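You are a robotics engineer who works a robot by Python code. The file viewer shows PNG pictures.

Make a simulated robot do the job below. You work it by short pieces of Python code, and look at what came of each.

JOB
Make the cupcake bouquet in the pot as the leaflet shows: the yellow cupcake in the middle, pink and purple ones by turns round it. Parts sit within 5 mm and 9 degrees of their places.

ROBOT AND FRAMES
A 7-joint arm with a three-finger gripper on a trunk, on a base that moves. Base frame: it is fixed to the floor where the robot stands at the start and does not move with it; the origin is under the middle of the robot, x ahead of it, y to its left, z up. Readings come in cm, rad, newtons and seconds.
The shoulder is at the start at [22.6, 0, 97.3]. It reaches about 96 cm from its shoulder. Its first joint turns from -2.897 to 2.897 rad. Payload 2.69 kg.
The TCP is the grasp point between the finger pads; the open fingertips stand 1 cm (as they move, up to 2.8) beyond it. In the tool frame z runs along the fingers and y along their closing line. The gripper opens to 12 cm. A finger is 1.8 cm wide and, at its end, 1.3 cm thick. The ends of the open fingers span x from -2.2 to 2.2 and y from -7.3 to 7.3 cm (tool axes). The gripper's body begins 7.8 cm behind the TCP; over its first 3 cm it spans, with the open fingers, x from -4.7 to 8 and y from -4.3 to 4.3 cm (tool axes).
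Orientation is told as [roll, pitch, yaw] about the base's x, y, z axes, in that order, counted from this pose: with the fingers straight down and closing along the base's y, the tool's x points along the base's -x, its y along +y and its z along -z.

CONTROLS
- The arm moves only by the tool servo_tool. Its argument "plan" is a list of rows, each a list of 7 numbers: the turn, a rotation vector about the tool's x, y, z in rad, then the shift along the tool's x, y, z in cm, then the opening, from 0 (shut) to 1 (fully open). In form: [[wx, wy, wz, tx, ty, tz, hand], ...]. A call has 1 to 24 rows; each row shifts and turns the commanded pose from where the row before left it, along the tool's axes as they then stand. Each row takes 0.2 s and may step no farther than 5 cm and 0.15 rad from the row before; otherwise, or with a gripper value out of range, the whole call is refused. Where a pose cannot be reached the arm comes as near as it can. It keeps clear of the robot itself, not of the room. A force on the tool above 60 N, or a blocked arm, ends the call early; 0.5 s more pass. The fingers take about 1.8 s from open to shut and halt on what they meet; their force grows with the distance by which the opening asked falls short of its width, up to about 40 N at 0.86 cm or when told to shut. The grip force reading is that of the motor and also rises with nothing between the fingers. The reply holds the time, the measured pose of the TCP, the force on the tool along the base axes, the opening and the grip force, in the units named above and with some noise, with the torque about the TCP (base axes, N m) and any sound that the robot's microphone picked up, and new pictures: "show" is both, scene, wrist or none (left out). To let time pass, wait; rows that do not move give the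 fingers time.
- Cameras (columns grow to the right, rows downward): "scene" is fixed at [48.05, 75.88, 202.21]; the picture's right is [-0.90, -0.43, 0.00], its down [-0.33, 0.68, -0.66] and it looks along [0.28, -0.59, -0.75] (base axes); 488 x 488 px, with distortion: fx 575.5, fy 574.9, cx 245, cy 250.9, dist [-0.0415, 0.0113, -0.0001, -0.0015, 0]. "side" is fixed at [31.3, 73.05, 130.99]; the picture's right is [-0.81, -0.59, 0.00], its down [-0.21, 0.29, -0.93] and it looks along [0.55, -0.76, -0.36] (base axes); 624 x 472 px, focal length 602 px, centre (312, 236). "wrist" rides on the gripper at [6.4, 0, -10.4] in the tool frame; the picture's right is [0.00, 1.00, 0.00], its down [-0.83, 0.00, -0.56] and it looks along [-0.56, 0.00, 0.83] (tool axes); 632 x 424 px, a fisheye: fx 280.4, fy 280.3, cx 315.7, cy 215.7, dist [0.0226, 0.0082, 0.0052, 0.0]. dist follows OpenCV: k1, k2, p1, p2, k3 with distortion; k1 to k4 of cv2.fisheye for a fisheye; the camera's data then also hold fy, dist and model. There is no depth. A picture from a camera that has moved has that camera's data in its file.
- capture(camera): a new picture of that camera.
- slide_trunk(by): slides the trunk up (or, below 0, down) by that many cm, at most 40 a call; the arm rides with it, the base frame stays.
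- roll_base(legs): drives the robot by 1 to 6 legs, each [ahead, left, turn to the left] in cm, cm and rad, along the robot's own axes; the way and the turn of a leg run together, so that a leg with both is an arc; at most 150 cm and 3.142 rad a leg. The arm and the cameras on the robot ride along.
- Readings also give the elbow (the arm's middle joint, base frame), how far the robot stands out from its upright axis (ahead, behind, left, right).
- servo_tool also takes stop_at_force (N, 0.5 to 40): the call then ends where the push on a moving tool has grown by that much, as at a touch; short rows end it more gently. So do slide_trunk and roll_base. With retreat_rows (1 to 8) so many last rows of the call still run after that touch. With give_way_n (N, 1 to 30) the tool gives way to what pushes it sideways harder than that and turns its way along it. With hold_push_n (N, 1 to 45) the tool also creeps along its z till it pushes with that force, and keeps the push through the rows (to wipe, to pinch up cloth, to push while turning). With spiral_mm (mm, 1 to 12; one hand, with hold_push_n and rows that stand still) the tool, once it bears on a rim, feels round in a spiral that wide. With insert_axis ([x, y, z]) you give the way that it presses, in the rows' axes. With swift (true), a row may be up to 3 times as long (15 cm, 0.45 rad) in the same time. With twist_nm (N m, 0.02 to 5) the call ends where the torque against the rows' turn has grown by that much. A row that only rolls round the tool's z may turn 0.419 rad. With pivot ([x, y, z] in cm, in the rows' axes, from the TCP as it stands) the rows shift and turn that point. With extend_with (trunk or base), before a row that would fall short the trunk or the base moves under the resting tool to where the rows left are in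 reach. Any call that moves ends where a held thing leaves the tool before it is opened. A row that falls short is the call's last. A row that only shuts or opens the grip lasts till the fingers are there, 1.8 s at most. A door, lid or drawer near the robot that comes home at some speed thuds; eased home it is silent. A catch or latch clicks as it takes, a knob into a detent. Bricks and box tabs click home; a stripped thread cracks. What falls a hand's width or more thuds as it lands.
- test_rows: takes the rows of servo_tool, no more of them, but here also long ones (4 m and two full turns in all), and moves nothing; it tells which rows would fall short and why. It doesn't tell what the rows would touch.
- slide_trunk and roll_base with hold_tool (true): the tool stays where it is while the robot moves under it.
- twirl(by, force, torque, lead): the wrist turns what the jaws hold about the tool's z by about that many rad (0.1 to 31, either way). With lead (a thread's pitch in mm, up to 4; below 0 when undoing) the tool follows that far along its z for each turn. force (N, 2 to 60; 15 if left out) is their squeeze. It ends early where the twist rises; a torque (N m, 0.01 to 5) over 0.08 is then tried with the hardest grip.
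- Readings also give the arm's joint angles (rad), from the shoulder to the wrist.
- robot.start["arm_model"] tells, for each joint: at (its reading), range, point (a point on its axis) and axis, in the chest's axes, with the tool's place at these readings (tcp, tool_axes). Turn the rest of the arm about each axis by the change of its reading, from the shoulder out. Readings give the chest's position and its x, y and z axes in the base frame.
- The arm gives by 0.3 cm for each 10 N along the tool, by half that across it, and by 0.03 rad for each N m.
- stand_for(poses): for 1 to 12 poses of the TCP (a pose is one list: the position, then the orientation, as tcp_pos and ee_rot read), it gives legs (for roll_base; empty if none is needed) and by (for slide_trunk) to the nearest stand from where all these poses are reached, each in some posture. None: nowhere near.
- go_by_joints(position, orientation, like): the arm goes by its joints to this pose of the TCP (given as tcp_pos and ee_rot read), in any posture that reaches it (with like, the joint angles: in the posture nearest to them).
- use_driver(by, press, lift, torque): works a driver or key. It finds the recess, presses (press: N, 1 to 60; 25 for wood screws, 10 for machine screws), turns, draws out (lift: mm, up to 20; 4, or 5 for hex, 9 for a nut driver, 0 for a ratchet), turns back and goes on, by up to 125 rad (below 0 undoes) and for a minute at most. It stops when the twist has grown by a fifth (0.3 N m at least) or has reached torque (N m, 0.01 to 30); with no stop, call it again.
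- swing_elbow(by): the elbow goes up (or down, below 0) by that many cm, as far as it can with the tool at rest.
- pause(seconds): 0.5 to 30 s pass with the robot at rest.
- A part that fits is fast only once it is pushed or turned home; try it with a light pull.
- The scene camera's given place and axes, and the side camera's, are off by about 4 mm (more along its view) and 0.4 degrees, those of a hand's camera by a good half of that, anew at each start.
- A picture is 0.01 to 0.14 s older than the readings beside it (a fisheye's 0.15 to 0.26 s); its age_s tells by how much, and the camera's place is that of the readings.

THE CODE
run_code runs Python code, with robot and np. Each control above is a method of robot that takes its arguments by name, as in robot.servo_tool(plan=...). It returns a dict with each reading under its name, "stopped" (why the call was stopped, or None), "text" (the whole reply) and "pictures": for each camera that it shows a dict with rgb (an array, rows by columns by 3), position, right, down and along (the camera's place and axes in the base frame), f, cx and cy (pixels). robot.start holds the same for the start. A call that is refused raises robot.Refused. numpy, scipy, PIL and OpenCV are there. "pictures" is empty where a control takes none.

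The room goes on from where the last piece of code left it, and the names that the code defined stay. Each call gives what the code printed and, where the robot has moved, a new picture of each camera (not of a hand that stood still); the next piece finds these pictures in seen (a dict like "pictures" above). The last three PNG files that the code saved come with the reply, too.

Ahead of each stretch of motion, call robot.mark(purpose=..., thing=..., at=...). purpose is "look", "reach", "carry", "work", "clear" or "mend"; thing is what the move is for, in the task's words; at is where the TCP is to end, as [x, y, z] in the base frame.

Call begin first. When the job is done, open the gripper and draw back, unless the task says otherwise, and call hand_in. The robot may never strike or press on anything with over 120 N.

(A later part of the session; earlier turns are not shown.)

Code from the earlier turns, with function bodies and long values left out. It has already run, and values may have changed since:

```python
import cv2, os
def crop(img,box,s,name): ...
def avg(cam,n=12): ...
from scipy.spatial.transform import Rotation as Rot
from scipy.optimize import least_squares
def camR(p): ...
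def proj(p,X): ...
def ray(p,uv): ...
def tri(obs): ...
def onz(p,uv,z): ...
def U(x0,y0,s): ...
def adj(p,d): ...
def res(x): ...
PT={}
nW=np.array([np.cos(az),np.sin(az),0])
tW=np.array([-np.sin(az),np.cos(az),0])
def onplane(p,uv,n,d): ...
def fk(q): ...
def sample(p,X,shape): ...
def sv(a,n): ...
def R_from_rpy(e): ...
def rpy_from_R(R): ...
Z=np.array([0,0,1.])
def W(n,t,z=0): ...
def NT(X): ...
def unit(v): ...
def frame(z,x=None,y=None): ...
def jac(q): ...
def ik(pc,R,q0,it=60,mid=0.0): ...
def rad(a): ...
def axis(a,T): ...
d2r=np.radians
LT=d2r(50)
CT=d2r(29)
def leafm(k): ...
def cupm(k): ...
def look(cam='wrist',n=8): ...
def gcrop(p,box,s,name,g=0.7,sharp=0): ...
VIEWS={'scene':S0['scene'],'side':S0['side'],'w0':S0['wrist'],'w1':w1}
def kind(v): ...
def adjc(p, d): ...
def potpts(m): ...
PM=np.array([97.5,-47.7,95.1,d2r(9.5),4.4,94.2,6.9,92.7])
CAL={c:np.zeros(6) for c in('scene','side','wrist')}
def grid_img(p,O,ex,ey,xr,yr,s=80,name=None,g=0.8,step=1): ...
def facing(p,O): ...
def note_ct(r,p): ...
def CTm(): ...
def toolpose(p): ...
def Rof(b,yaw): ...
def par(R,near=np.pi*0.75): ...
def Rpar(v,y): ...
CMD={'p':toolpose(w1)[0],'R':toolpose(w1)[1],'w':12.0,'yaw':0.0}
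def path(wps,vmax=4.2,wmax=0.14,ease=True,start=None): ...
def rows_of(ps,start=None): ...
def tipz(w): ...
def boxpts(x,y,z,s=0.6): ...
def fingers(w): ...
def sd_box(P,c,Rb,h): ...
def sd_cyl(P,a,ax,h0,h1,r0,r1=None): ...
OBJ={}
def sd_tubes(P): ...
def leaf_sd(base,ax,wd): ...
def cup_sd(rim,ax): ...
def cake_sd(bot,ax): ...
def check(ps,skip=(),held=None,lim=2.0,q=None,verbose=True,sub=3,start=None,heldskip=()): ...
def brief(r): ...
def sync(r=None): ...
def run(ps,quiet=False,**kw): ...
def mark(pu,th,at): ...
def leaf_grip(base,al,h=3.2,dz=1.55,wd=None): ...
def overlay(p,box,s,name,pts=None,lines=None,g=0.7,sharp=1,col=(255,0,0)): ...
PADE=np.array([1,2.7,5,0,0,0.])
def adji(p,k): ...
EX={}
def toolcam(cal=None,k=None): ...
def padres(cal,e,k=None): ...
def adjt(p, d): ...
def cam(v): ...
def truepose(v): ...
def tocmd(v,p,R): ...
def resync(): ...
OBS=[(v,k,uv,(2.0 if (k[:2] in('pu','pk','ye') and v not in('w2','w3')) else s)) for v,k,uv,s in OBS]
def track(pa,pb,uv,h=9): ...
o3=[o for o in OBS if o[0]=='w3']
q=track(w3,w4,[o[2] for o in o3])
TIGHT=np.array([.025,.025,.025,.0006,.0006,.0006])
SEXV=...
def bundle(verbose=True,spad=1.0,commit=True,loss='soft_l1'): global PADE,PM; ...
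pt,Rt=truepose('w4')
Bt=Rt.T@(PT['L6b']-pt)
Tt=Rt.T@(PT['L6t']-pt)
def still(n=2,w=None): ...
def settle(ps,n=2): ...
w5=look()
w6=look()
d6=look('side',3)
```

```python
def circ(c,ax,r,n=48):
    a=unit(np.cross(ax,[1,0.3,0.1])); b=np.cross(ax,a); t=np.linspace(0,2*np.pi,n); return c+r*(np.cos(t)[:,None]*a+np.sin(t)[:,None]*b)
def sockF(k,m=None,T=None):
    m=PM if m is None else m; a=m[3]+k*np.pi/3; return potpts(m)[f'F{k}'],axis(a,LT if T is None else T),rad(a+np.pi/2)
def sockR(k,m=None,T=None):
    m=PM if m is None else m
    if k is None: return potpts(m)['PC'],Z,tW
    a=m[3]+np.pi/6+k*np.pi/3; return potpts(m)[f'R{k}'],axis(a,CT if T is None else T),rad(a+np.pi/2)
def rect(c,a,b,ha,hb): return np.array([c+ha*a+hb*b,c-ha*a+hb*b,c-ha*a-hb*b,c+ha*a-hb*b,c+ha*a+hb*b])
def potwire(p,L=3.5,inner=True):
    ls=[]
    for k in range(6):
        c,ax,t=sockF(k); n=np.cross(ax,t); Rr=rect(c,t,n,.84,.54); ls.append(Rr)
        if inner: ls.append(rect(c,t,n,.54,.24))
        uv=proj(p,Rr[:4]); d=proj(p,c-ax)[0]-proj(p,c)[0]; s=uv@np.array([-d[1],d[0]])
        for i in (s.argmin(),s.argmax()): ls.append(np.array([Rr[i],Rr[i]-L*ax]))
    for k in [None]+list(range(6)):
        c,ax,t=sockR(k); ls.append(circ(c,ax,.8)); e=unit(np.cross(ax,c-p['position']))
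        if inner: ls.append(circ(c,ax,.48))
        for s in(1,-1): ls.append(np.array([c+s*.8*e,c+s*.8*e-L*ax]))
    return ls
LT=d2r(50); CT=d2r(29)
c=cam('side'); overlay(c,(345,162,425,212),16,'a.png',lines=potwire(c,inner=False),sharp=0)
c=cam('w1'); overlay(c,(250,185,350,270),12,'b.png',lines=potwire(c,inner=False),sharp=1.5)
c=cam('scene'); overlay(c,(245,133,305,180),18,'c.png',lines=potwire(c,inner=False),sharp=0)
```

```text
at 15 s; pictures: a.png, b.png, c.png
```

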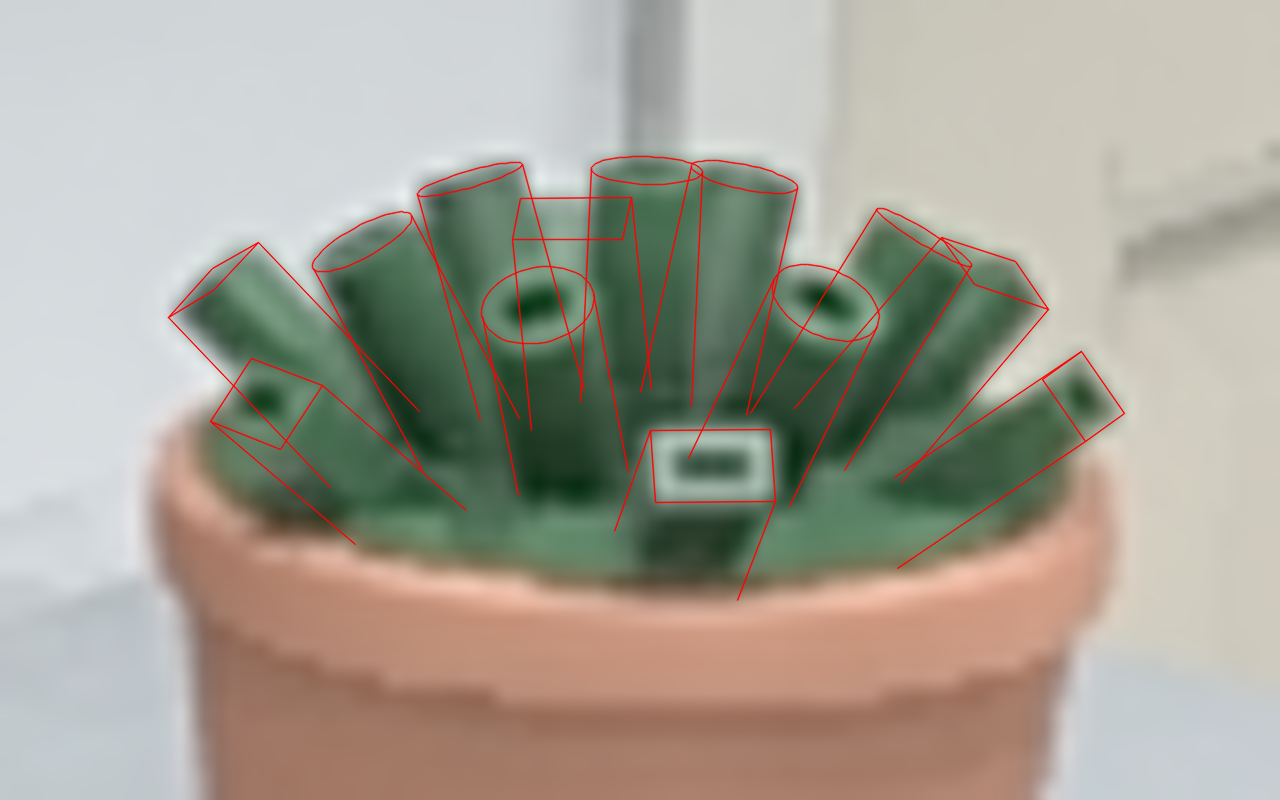

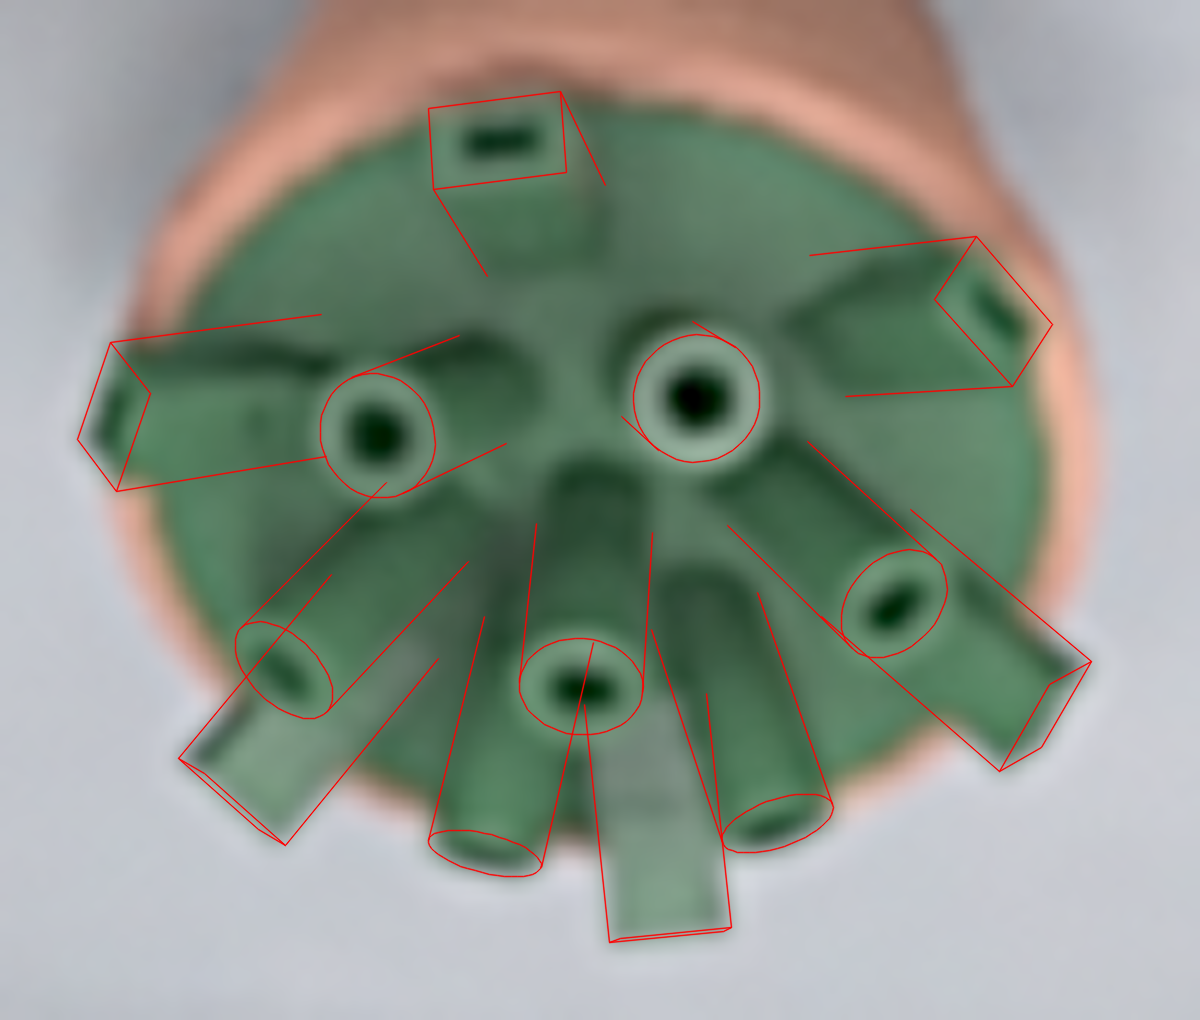

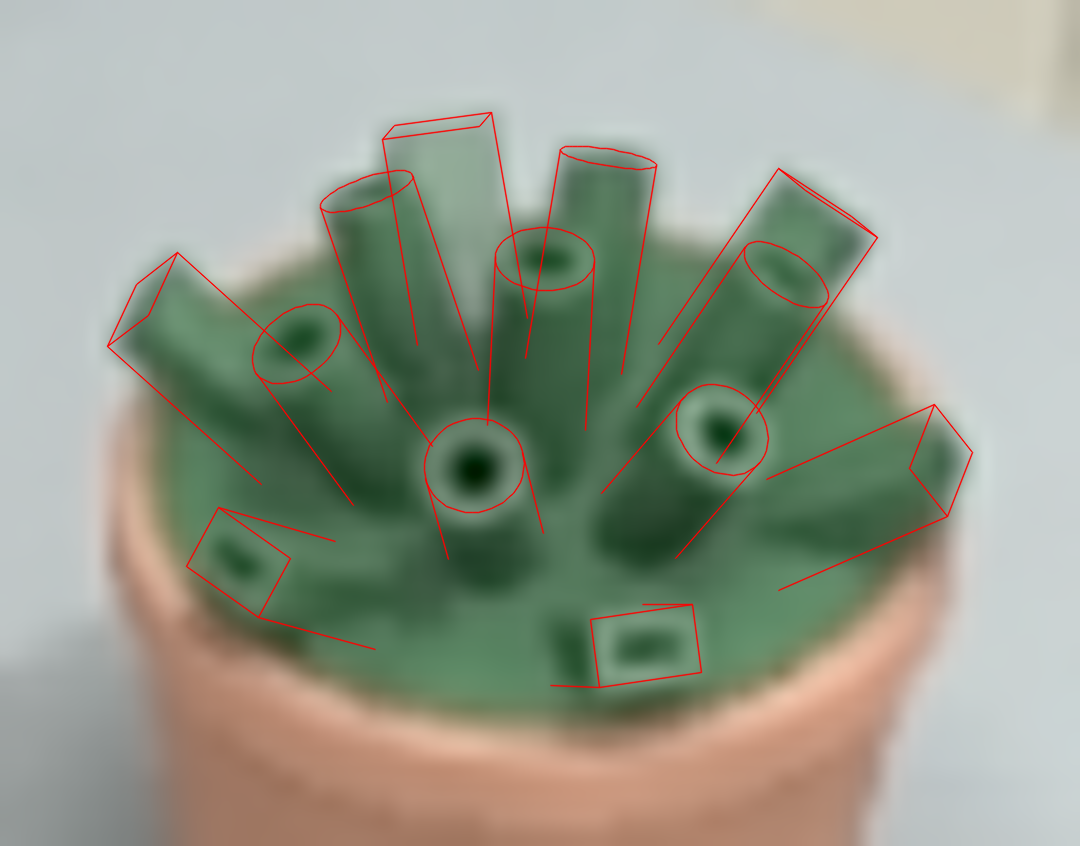

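```python
LT=d2r(48); CT=d2r(28)
# leaf frame: origin at stalk level s=0 (foam top), columns = [normal, width, axis]
def leaf_fit(uv_tip,uv_end,B0,ax0,twist=0.0,s_end=-2.2,verbose=True):
    tc=toolcam(); R0_=frame(ax0,y=np.array([0,1.,0]))
    def mk(x): return B0+x[:3],Rot.from_rotvec(x[3:]).as_matrix()@R0_
    sgn=np.sign((tc['position']-B0)@R0_[:,0])
    def res(x):
        B,R=mk(x); P=np.array([B+8.15*R[:,2],B+(s_end+0.03)*R[:,2]+sgn*0.18*R[:,0]])
        e=(proj(tc,P)-np.array([uv_tip,uv_end])).ravel()/0.3
        return np.r_[e,(x[:3]@ax0)/0.05,x[:3]/0.3,(x[3:]@ax0-twist)/0.003,x[3:]/0.1]
    s=least_squares(res,np.zeros(6)); B,R=mk(s.x)
    if verbose: print('leaf in tool',B,'axis',R[:,2],'alpha %.1f'%np.degrees(np.arctan2(R[0,2],-R[2,2])),'side %.1f'%np.degrees(R[1,2]),'res',s.fun[:4])
    return B,R
u=U(250,120,8)
HB,HR=leaf_fit(u(508,142),u(511,779),Bt,unit(Tt-Bt))
def leafpts(B,R): return np.vstack([boxpts((-.2,.2),(-.5,.5),(-2.2,8.1),.4),boxpts((-.2,.2),(-2,2),(1.3,5.5),.5)])@R.T+B
def tool_for(Ow,Rw,B,R): Rt=Rw@R.T; return Ow-Rt@B,Rt
def leaf_pose(k,gap,B=None,R=None,m=None):
    """tool pose with the stalk's end 'gap' cm before the mouth of flat socket k"""
    B=HB if B is None else B; R=HR if R is None else R
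    c,ax,t=sockF(k,m); return tool_for(c+(gap+2.2)*ax,frame(ax,y=-t),B,R)
OBJ.pop('L6',None)
p1,R1=leaf_pose(0,1.3); print(NT(p1),NT(R1[:,2]),NT(R1[:,0]))
resync()
v0,y0=par(CMD['R'],CMD['yaw']); v1,y1=par(R1,y0)
mid=W(101,-18,103.5); 
ps=settle(path([(mid,Rpar(0.45*v0+0.55*v1,0.5*(y0+y1)),CMD['w']),(p1+np.array([-1.3,1.2,1.6]),R1,CMD['w']),(p1,R1,CMD['w'])],vmax=3.6,wmax=0.12))
check(ps,held=leafpts(HB,HR),lim=4); print(robot.test_rows(plan=rows_of(ps)[:24])['text'])
```

```text
leaf in tool [-2.53  0.04  3.69] axis [ 0.73  0.   -0.68] alpha 47.3 side 0.0 res [ 0.    0.    0.01 -0.  ]
[113.93 -29.86  99.64] [-0.01 -0.   -1.  ] [ 0.96  0.28 -0.01]
15 rows; ikerr 0.00 q_end [-0.22  1.91  1.56  1.02  1.27  1.76 -0.97] j7 -1.13 -0.73 elbow z min 99 near: [(('body', 'wall'), 0.5, 12), (('held', 'tubes'), 1.3, 12), (('held', 'pot'), 2.6, 12), (('held', 'foam'), 2.7, 0), (('fing', 'L5'), 3.3, 0)]
every row is in reach
at 15 s; pictures: scene, wrist, side
```

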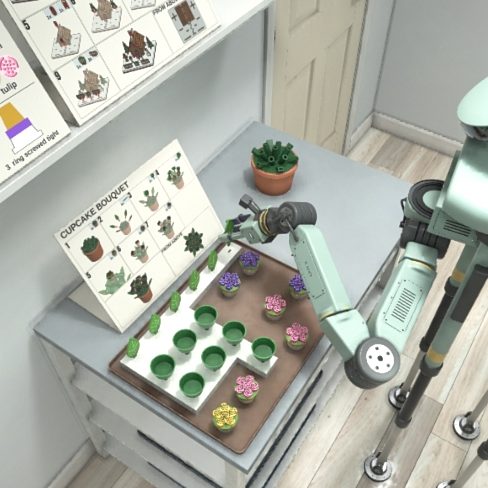

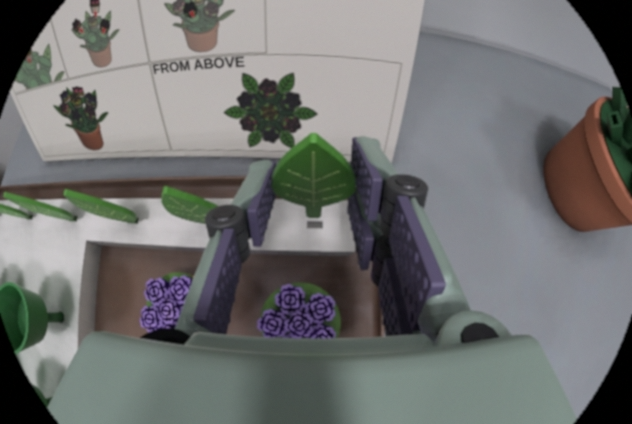

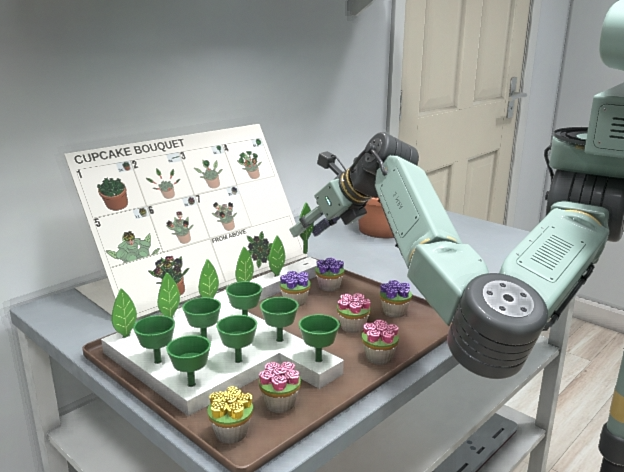

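```python
c=cam('w1'); a=grid_img(c,W(0,0,82.15),tW,nW,(-62,-10),(116,132),s=26,step=2,g=1.5)
c=cam('w6'); b=grid_img(c,W(0,0,82.15),tW,nW,(-62,-10),(116,132),s=26,step=2,g=1.0)
c=cam('scene'); d=grid_img(c,W(0,0,82.15),tW,nW,(-62,-10),(116,132),s=26,step=2,g=1.5)
sv(np.vstack([a,b,d]),'a.png')
tp,tR=toolpose(w6)
def boxlines(x,y,z):
    L=[]
    for a in x:
        L.append(np.array([[a,y[0],z[0]],[a,y[1],z[0]],[a,y[1],z[1]],[a,y[0],z[1]],[a,y[0],z[0]]]))
    for b in y:
        for c in z: L.append(np.array([[x[0],b,c],[x[1],b,c]]))
    return L
ls=[l@tR.T+tp for l in boxlines((4.8,8),(-2,2),(-13,-9.5))]
overlay(cam('d6'),(285,125,405,245),8,'b.png',lines=ls,sharp=0,g=0.6,pts={'cam':w6['position'],'wr':tp-23.54*tR[:,2]})
sc=look('scene',3); overlay(adjc(sc,CAL['scene']),(215,180,325,260),9,'c.png',lines=ls,sharp=0,g=0.6,pts={'cam':w6['position'],'wr':tp-23.54*tR[:,2]})
```

```text
at 15 s; pictures: a.png, b.png, c.png
```

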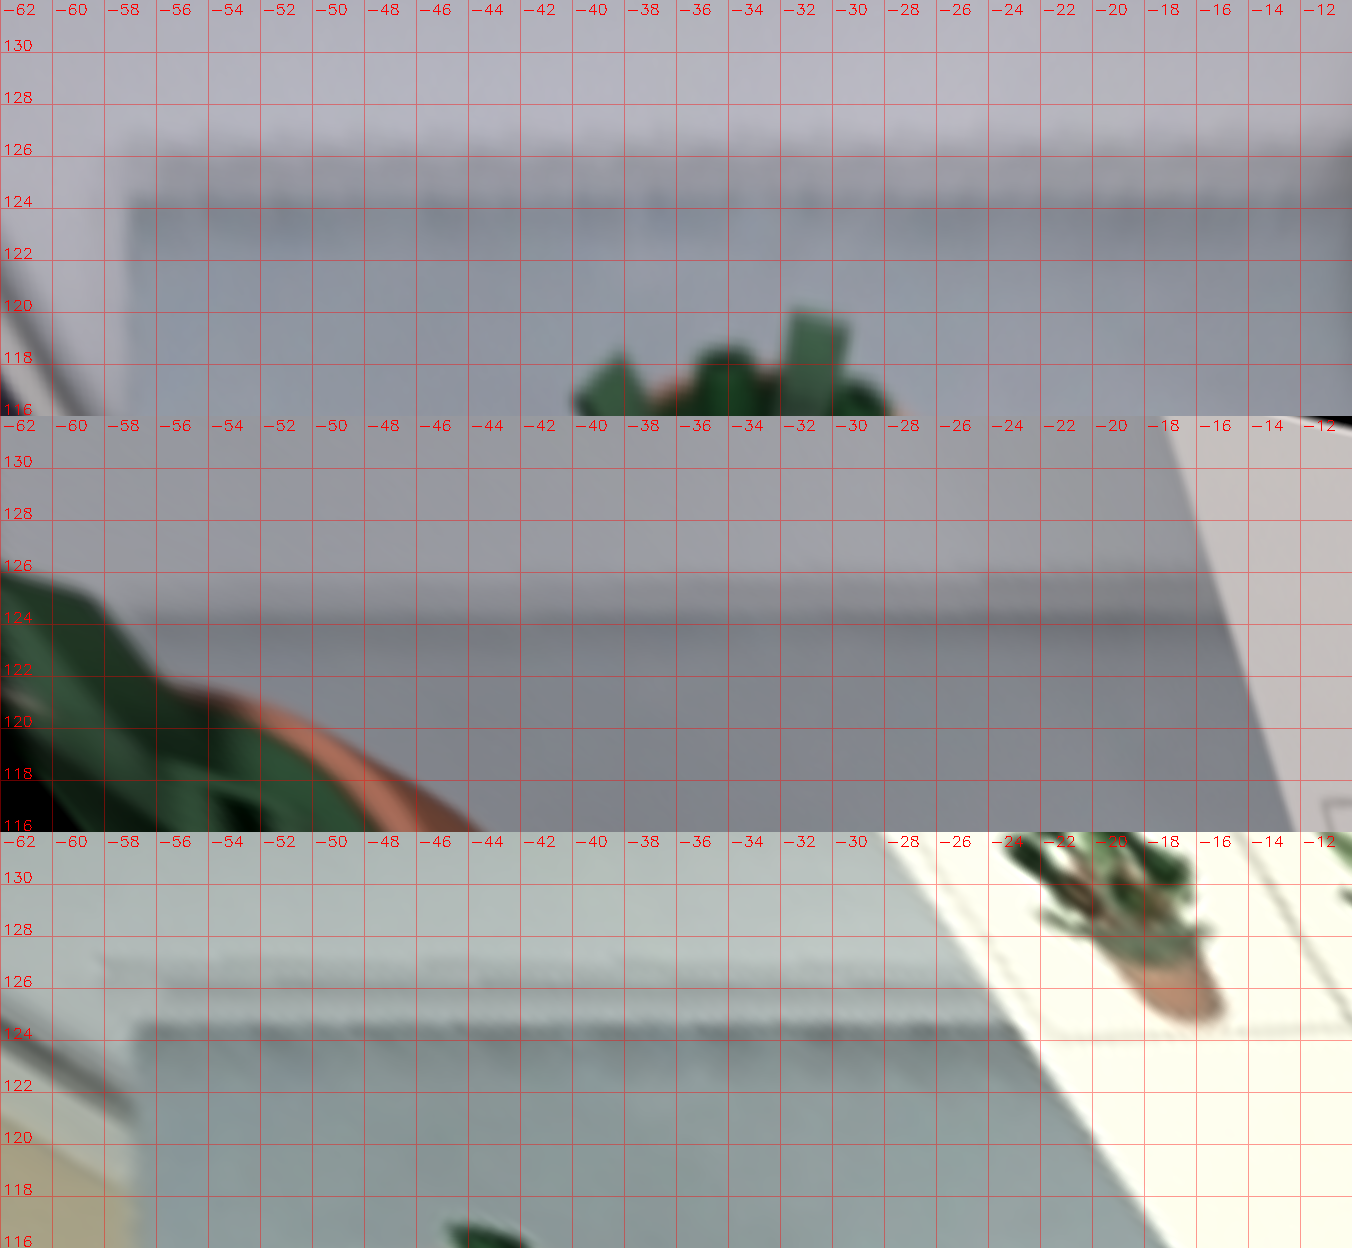

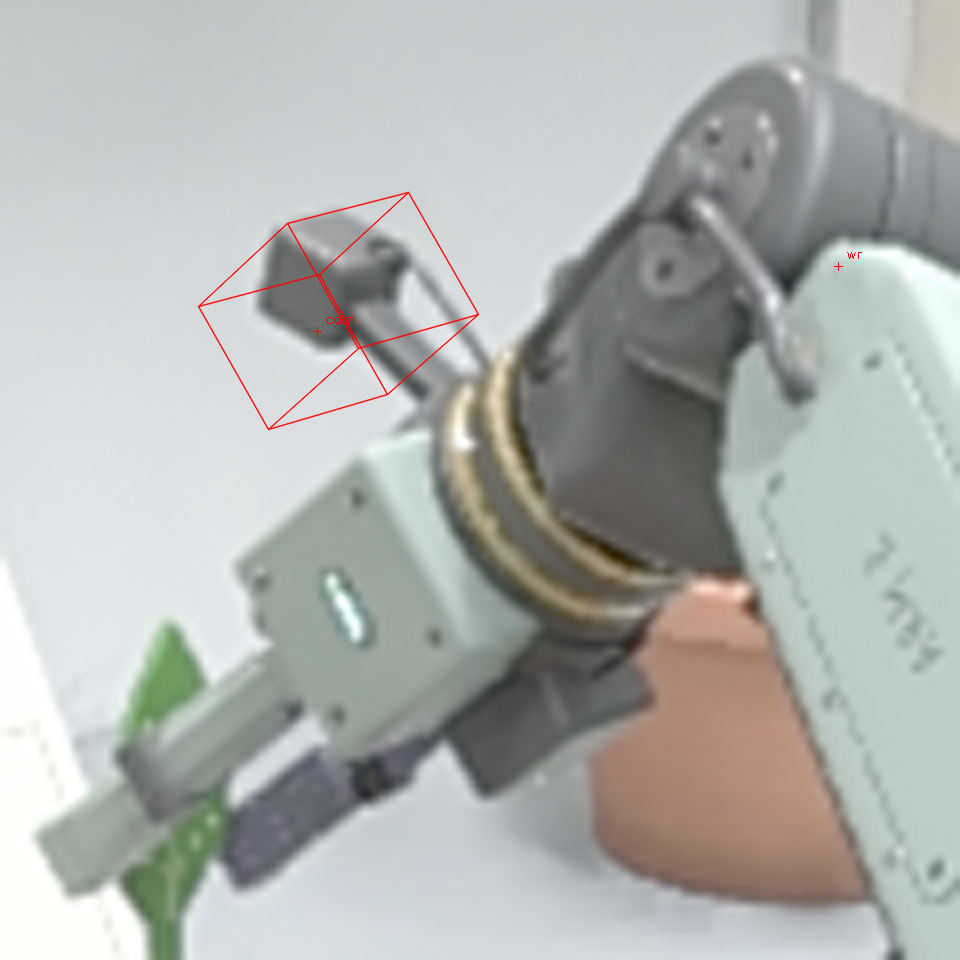

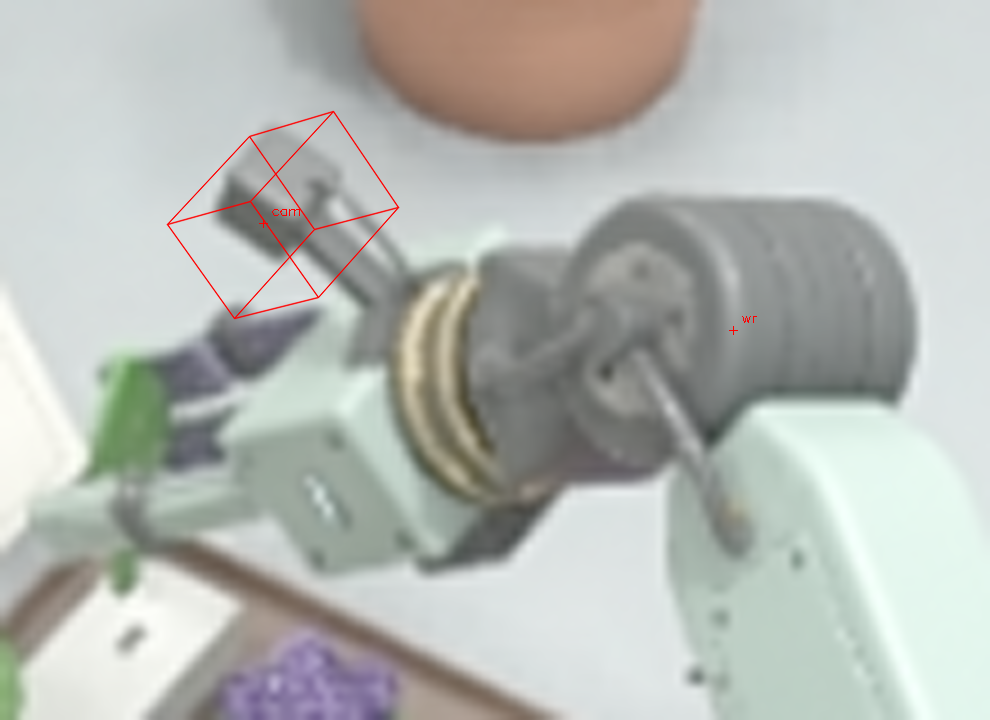

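```python
BODY=np.vstack([boxpts((-4.7,3.2),(-4.3,4.3),(-14,-7.8),1.2),boxpts((3,8.8),(-1.7,1.7),(-14,-9.5),0.9),boxpts((-4.5,4.5),(-4.5,4.5),(-19,-14),1.5)])
OBJ['wall']=lambda P:124.4-P@nW
ZF=84.7
p1,R1=leaf_pose(0,1.1)
ps=settle(path([(mid,Rpar(0.45*v0+0.55*v1,0.5*(y0+y1)),CMD['w']),(p1+np.array([-1.6,1.2,1.8]),R1,CMD['w']),(p1,R1,CMD['w'])],vmax=3.2,wmax=0.11),3)
check(ps,held=leafpts(HB,HR),lim=3)
r=run(ps)
w7=look(); VIEWS['w7']=w7
c=cam('w7'); overlay(c,(220,180,420,345),7,'a.png',lines=potwire(c,L=2.5),sharp=1,g=0.6)
gcrop(w7,(220,180,420,345),7,'b.png',sharp=1,g=0.6)
```

```text
17 rows; ikerr 0.00 q_end [-0.23  1.91  1.56  1.03  1.27  1.76 -0.98] j7 -1.14 -0.73 elbow z min 99 near: [(('held', 'tubes'), 1.1, 13), (('body', 'wall'), 1.5, 13), (('held', 'pot'), 2.5, 13), (('held', 'foam'), 2.7, 0)]
t 18.5 stop: None | tcp [113.6  -29.82  99.4 ] F [0.6, -0.3, 0.5] T [0.05, 0.01, 0.01] w 3.88 gf 18.6 q [-0.23  1.87  1.47  1.04  1.35  1.81 -0.99] el [ 85.14  -9.74 113.74] trunk 0.3
    ['mean force: [-0.32, 0.01, 0.11]', "joints allow a turn about the tool's z of: [4.014, -2.094]"]
    off cmd (n,t,z) [-0.06  0.07 -0.05] deg [ 0.04  0.   -0.14]
at 19 s; pictures: scene, wrist, side, a.png, b.png
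```

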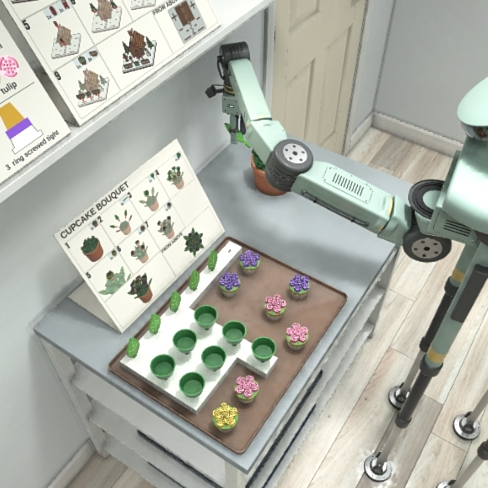

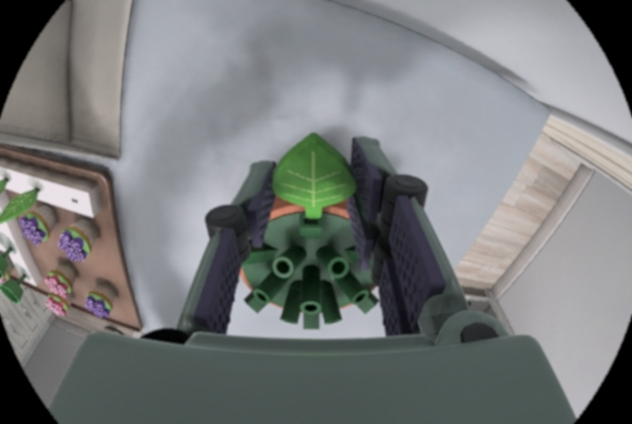

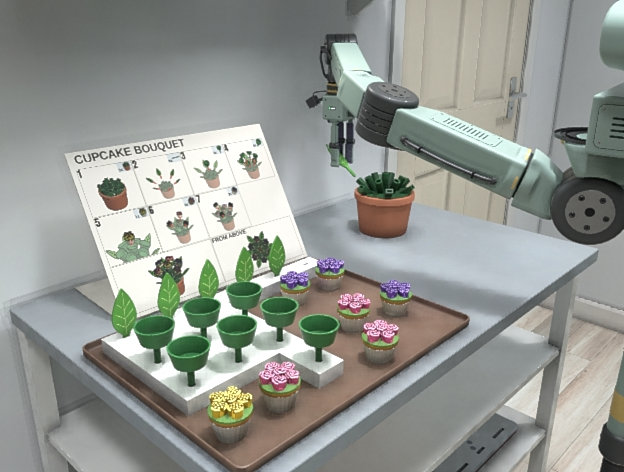

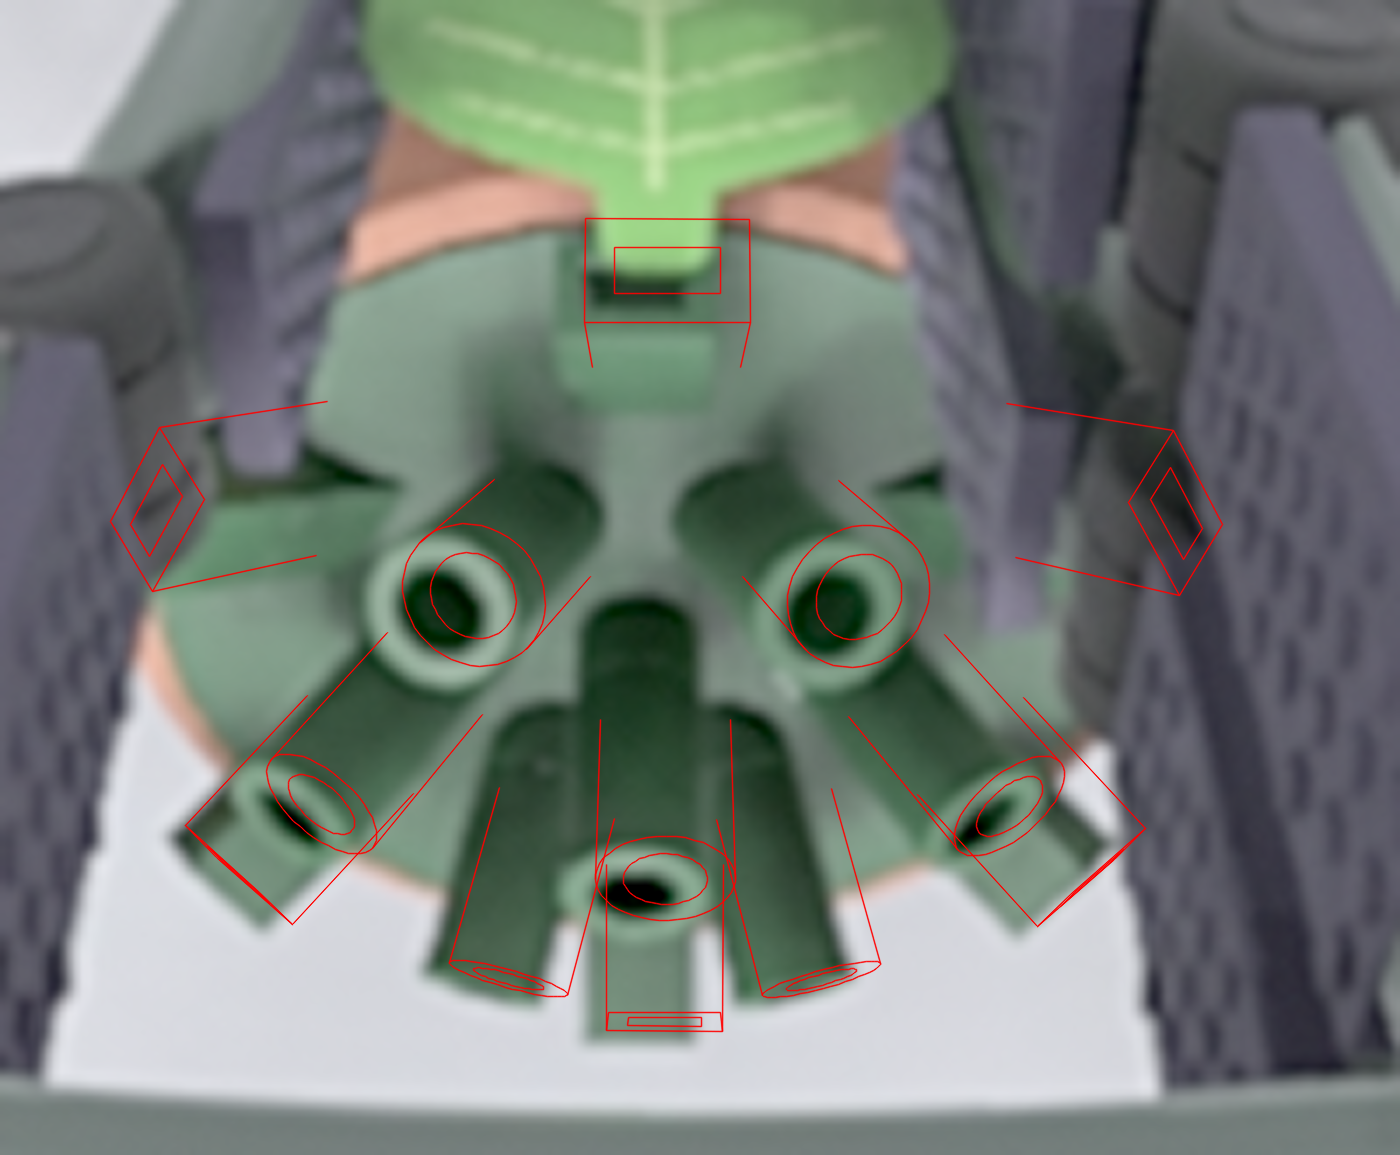

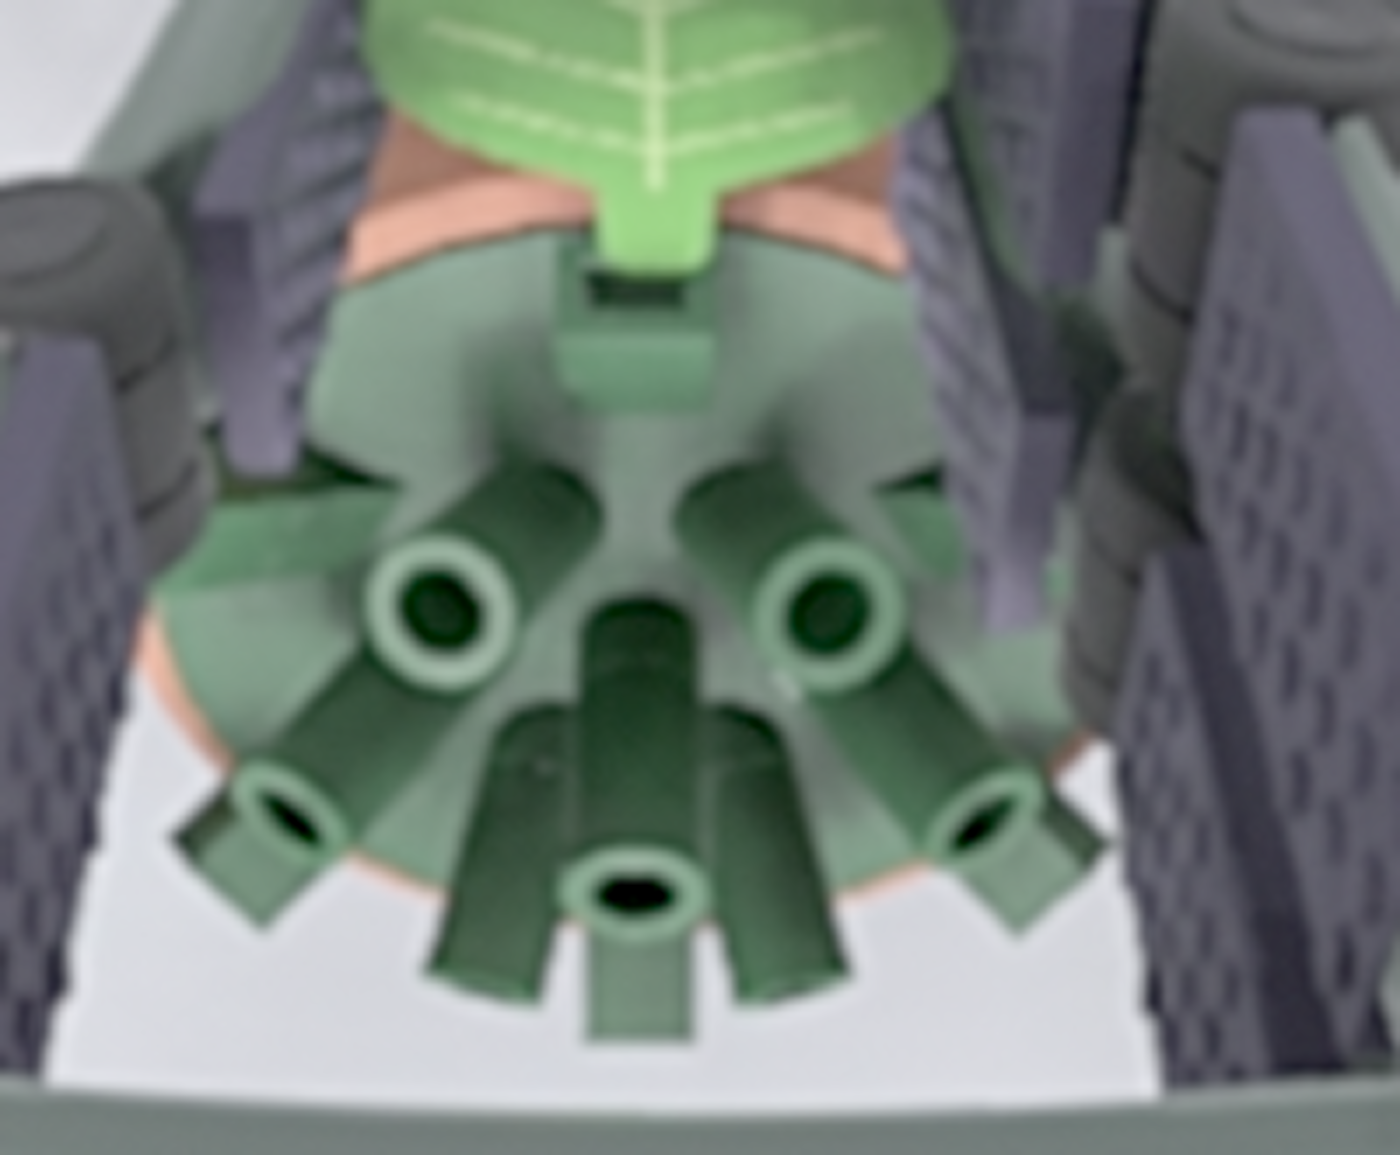

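```python
def blob(p,uv,rx=9):
    G=p['rgb'][...,1].astype(np.float32); s=4; x0,y0=int(round(uv[0]))-rx,int(round(uv[1]))-rx
    A=cv2.resize(G[y0:y0+2*rx+1,x0:x0+2*rx+1],None,fx=s,fy=s,interpolation=cv2.INTER_CUBIC)
    cx,cy=int((uv[0]-x0+.5)*s),int((uv[1]-y0+.5)*s); sub=A[cy-6:cy+7,cx-6:cx+7]; iy,ix=np.unravel_index(sub.argmin(),sub.shape); cx+=ix-6; cy+=iy-6
    lo=A[cy,cx]; hi=np.percentile(A,75); n,lab=cv2.connectedComponents((A<lo+0.4*(hi-lo)).astype(np.uint8)); m=lab==lab[cy,cx]
    yy,xx=np.nonzero(m); return np.array([x0+(xx.mean()+.5)/s-.5,y0+(yy.mean()+.5)/s-.5]),m.sum()/s/s
u=U(220,180,7)
for k,xy,s in [('R0',(440,611),.25),('R5',(828,614),.25),('PC',(635,894),.25),('R1',(290,816),.35),('R4',(985,822),.35)]:
    b,a=blob(w7,u(*xy)); print(k,b-u(*xy),a); OBS.append(('w7',k,b if np.linalg.norm(b-u(*xy))<1 else u(*xy),s))
OBS.append(('w7','F0',u(637.5,284),.4))
OBS.append(('w6','L6b',U(250,120,8)(519,838),.3))
o4=[o for o in OBS if o[0]=='w4' and o[1] in('Gc','r1a','r1b','r2a','r2b','pur1','pur2','lfBL','lfBR','L4t','s3')]
for o in o4:
    uv=proj(cam('w6'),PT[o[1]])[0]; print(o[1],uv)
overlay(cam('w6'),(0,130,410,345),3.5,'c.png',pts={o[1]:PT[o[1]] for o in o4})
bundle()
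d7=look('side',3); VIEWS['d7']=d7
def leafwire(B,R):
    s=np.array([-2.2,.4,1,2,3,4,5,6,7,8.15]); w=np.array([.48,.48,1.1,1.8,2,1.95,1.7,1.3,.75,0.05]); o=np.c_[np.zeros(20),np.r_[w,-w[::-1]],np.r_[s,s[::-1]]]; o=np.vstack([o,o[:1]])
    return [(o+[d,0,0])@R.T+B for d in(-.19,.19)]
pt,Rt=truepose('w7'); lw=leafwire(pt+Rt@HB,Rt@HR)
c=cam('d7'); overlay(c,(325,140,425,210),13,'a.png',lines=potwire(c,inner=False)[:6]+lw,sharp=0)
c=cam('w7'); overlay(c,(220,120,420,345),6,'b.png',lines=potwire(c,L=4)+lw,sharp=1,g=0.6)
```

```text
R0 [0.15 0.03] 105.0
R5 [0.05 0.06] 107.1875
PC [0.02 0.22] 46.0625
R1 [0.35 0.61] 24.1875
R4 [-0.63  0.55] 27.9375
Gc [ 86.26 238.18]
L4t [ 66.46 189.83]
s3 [ 60.05 315.04]
pur2 [165.76 307.67]
pur1 [299.08 321.8 ]
r1a [290.66 296.39]
r1b [321.32 305.28]
r2a [155.05 288.52]
r2b [149.07 316.14]
lfBL [ 43.78 159.76]
lfBR [391.72 162.47]
cost 73.7 {'scene': array([-0.  ,  0.1 ,  0.02, -0.1 ,  0.08, -0.07]), 'side': array([ 0.24,  0.22,  0.  ,  0.51,  0.07, -0.12]), 'wrist': array([ 0.23,  0.25, -0.13,  0.28,  0.02, -0.05])}
wrist sd [0.07 0.1  0.1  0.14 0.08 0.09] pad [ 0.99  2.77  4.83  0.22 -0.19  0.09]
  ex w0 [-0.01  0.   -0.   -0.   -0.01 -0.  ]
  ex w1 [-0.02 -0.01  0.    0.01 -0.    0.08]
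  ex w2 [ 0.13  0.24 -0.09  0.12 -0.28  1.14]
  ex w3 [ 0.16 -0.05 -0.35  0.04  0.04  0.05]
  ex w4 [-0.04 -0.02 -0.02  0.   -0.    0.  ]
  ex w6 [ 0.03  0.01  0.02 -0.    0.01 -0.  ]
  ex w7 [-0.    0.01  0.   -0.    0.   -0.01]
pot [ 96.9  -46.53  96.28   8.1    4.09  95.26   6.73  93.76] sd [0.08 0.05 0.08 0.21 0.02 0.08 0.04 0.09]
[('scene', 'L1t', (-1.5, 0.2)), ('scene', 'L3t', (-1.5, -0.2)), ('side', 'pur1', (0.1, 1.8)), ('w0', 'pur1', (0.3, 1.5)), ('w0', 'pur2', (1.3, 3.0)), ('w0', 'pur3', (0.5, 1.4)), ('w0', 'pk1', (0.7, 2.1)), ('w1', 'pur2', (0.1, 1.6)), ('w2', 'c3', (-1.7, 0.2))]
at 19 s; pictures: c.png, a.png, b.png
```

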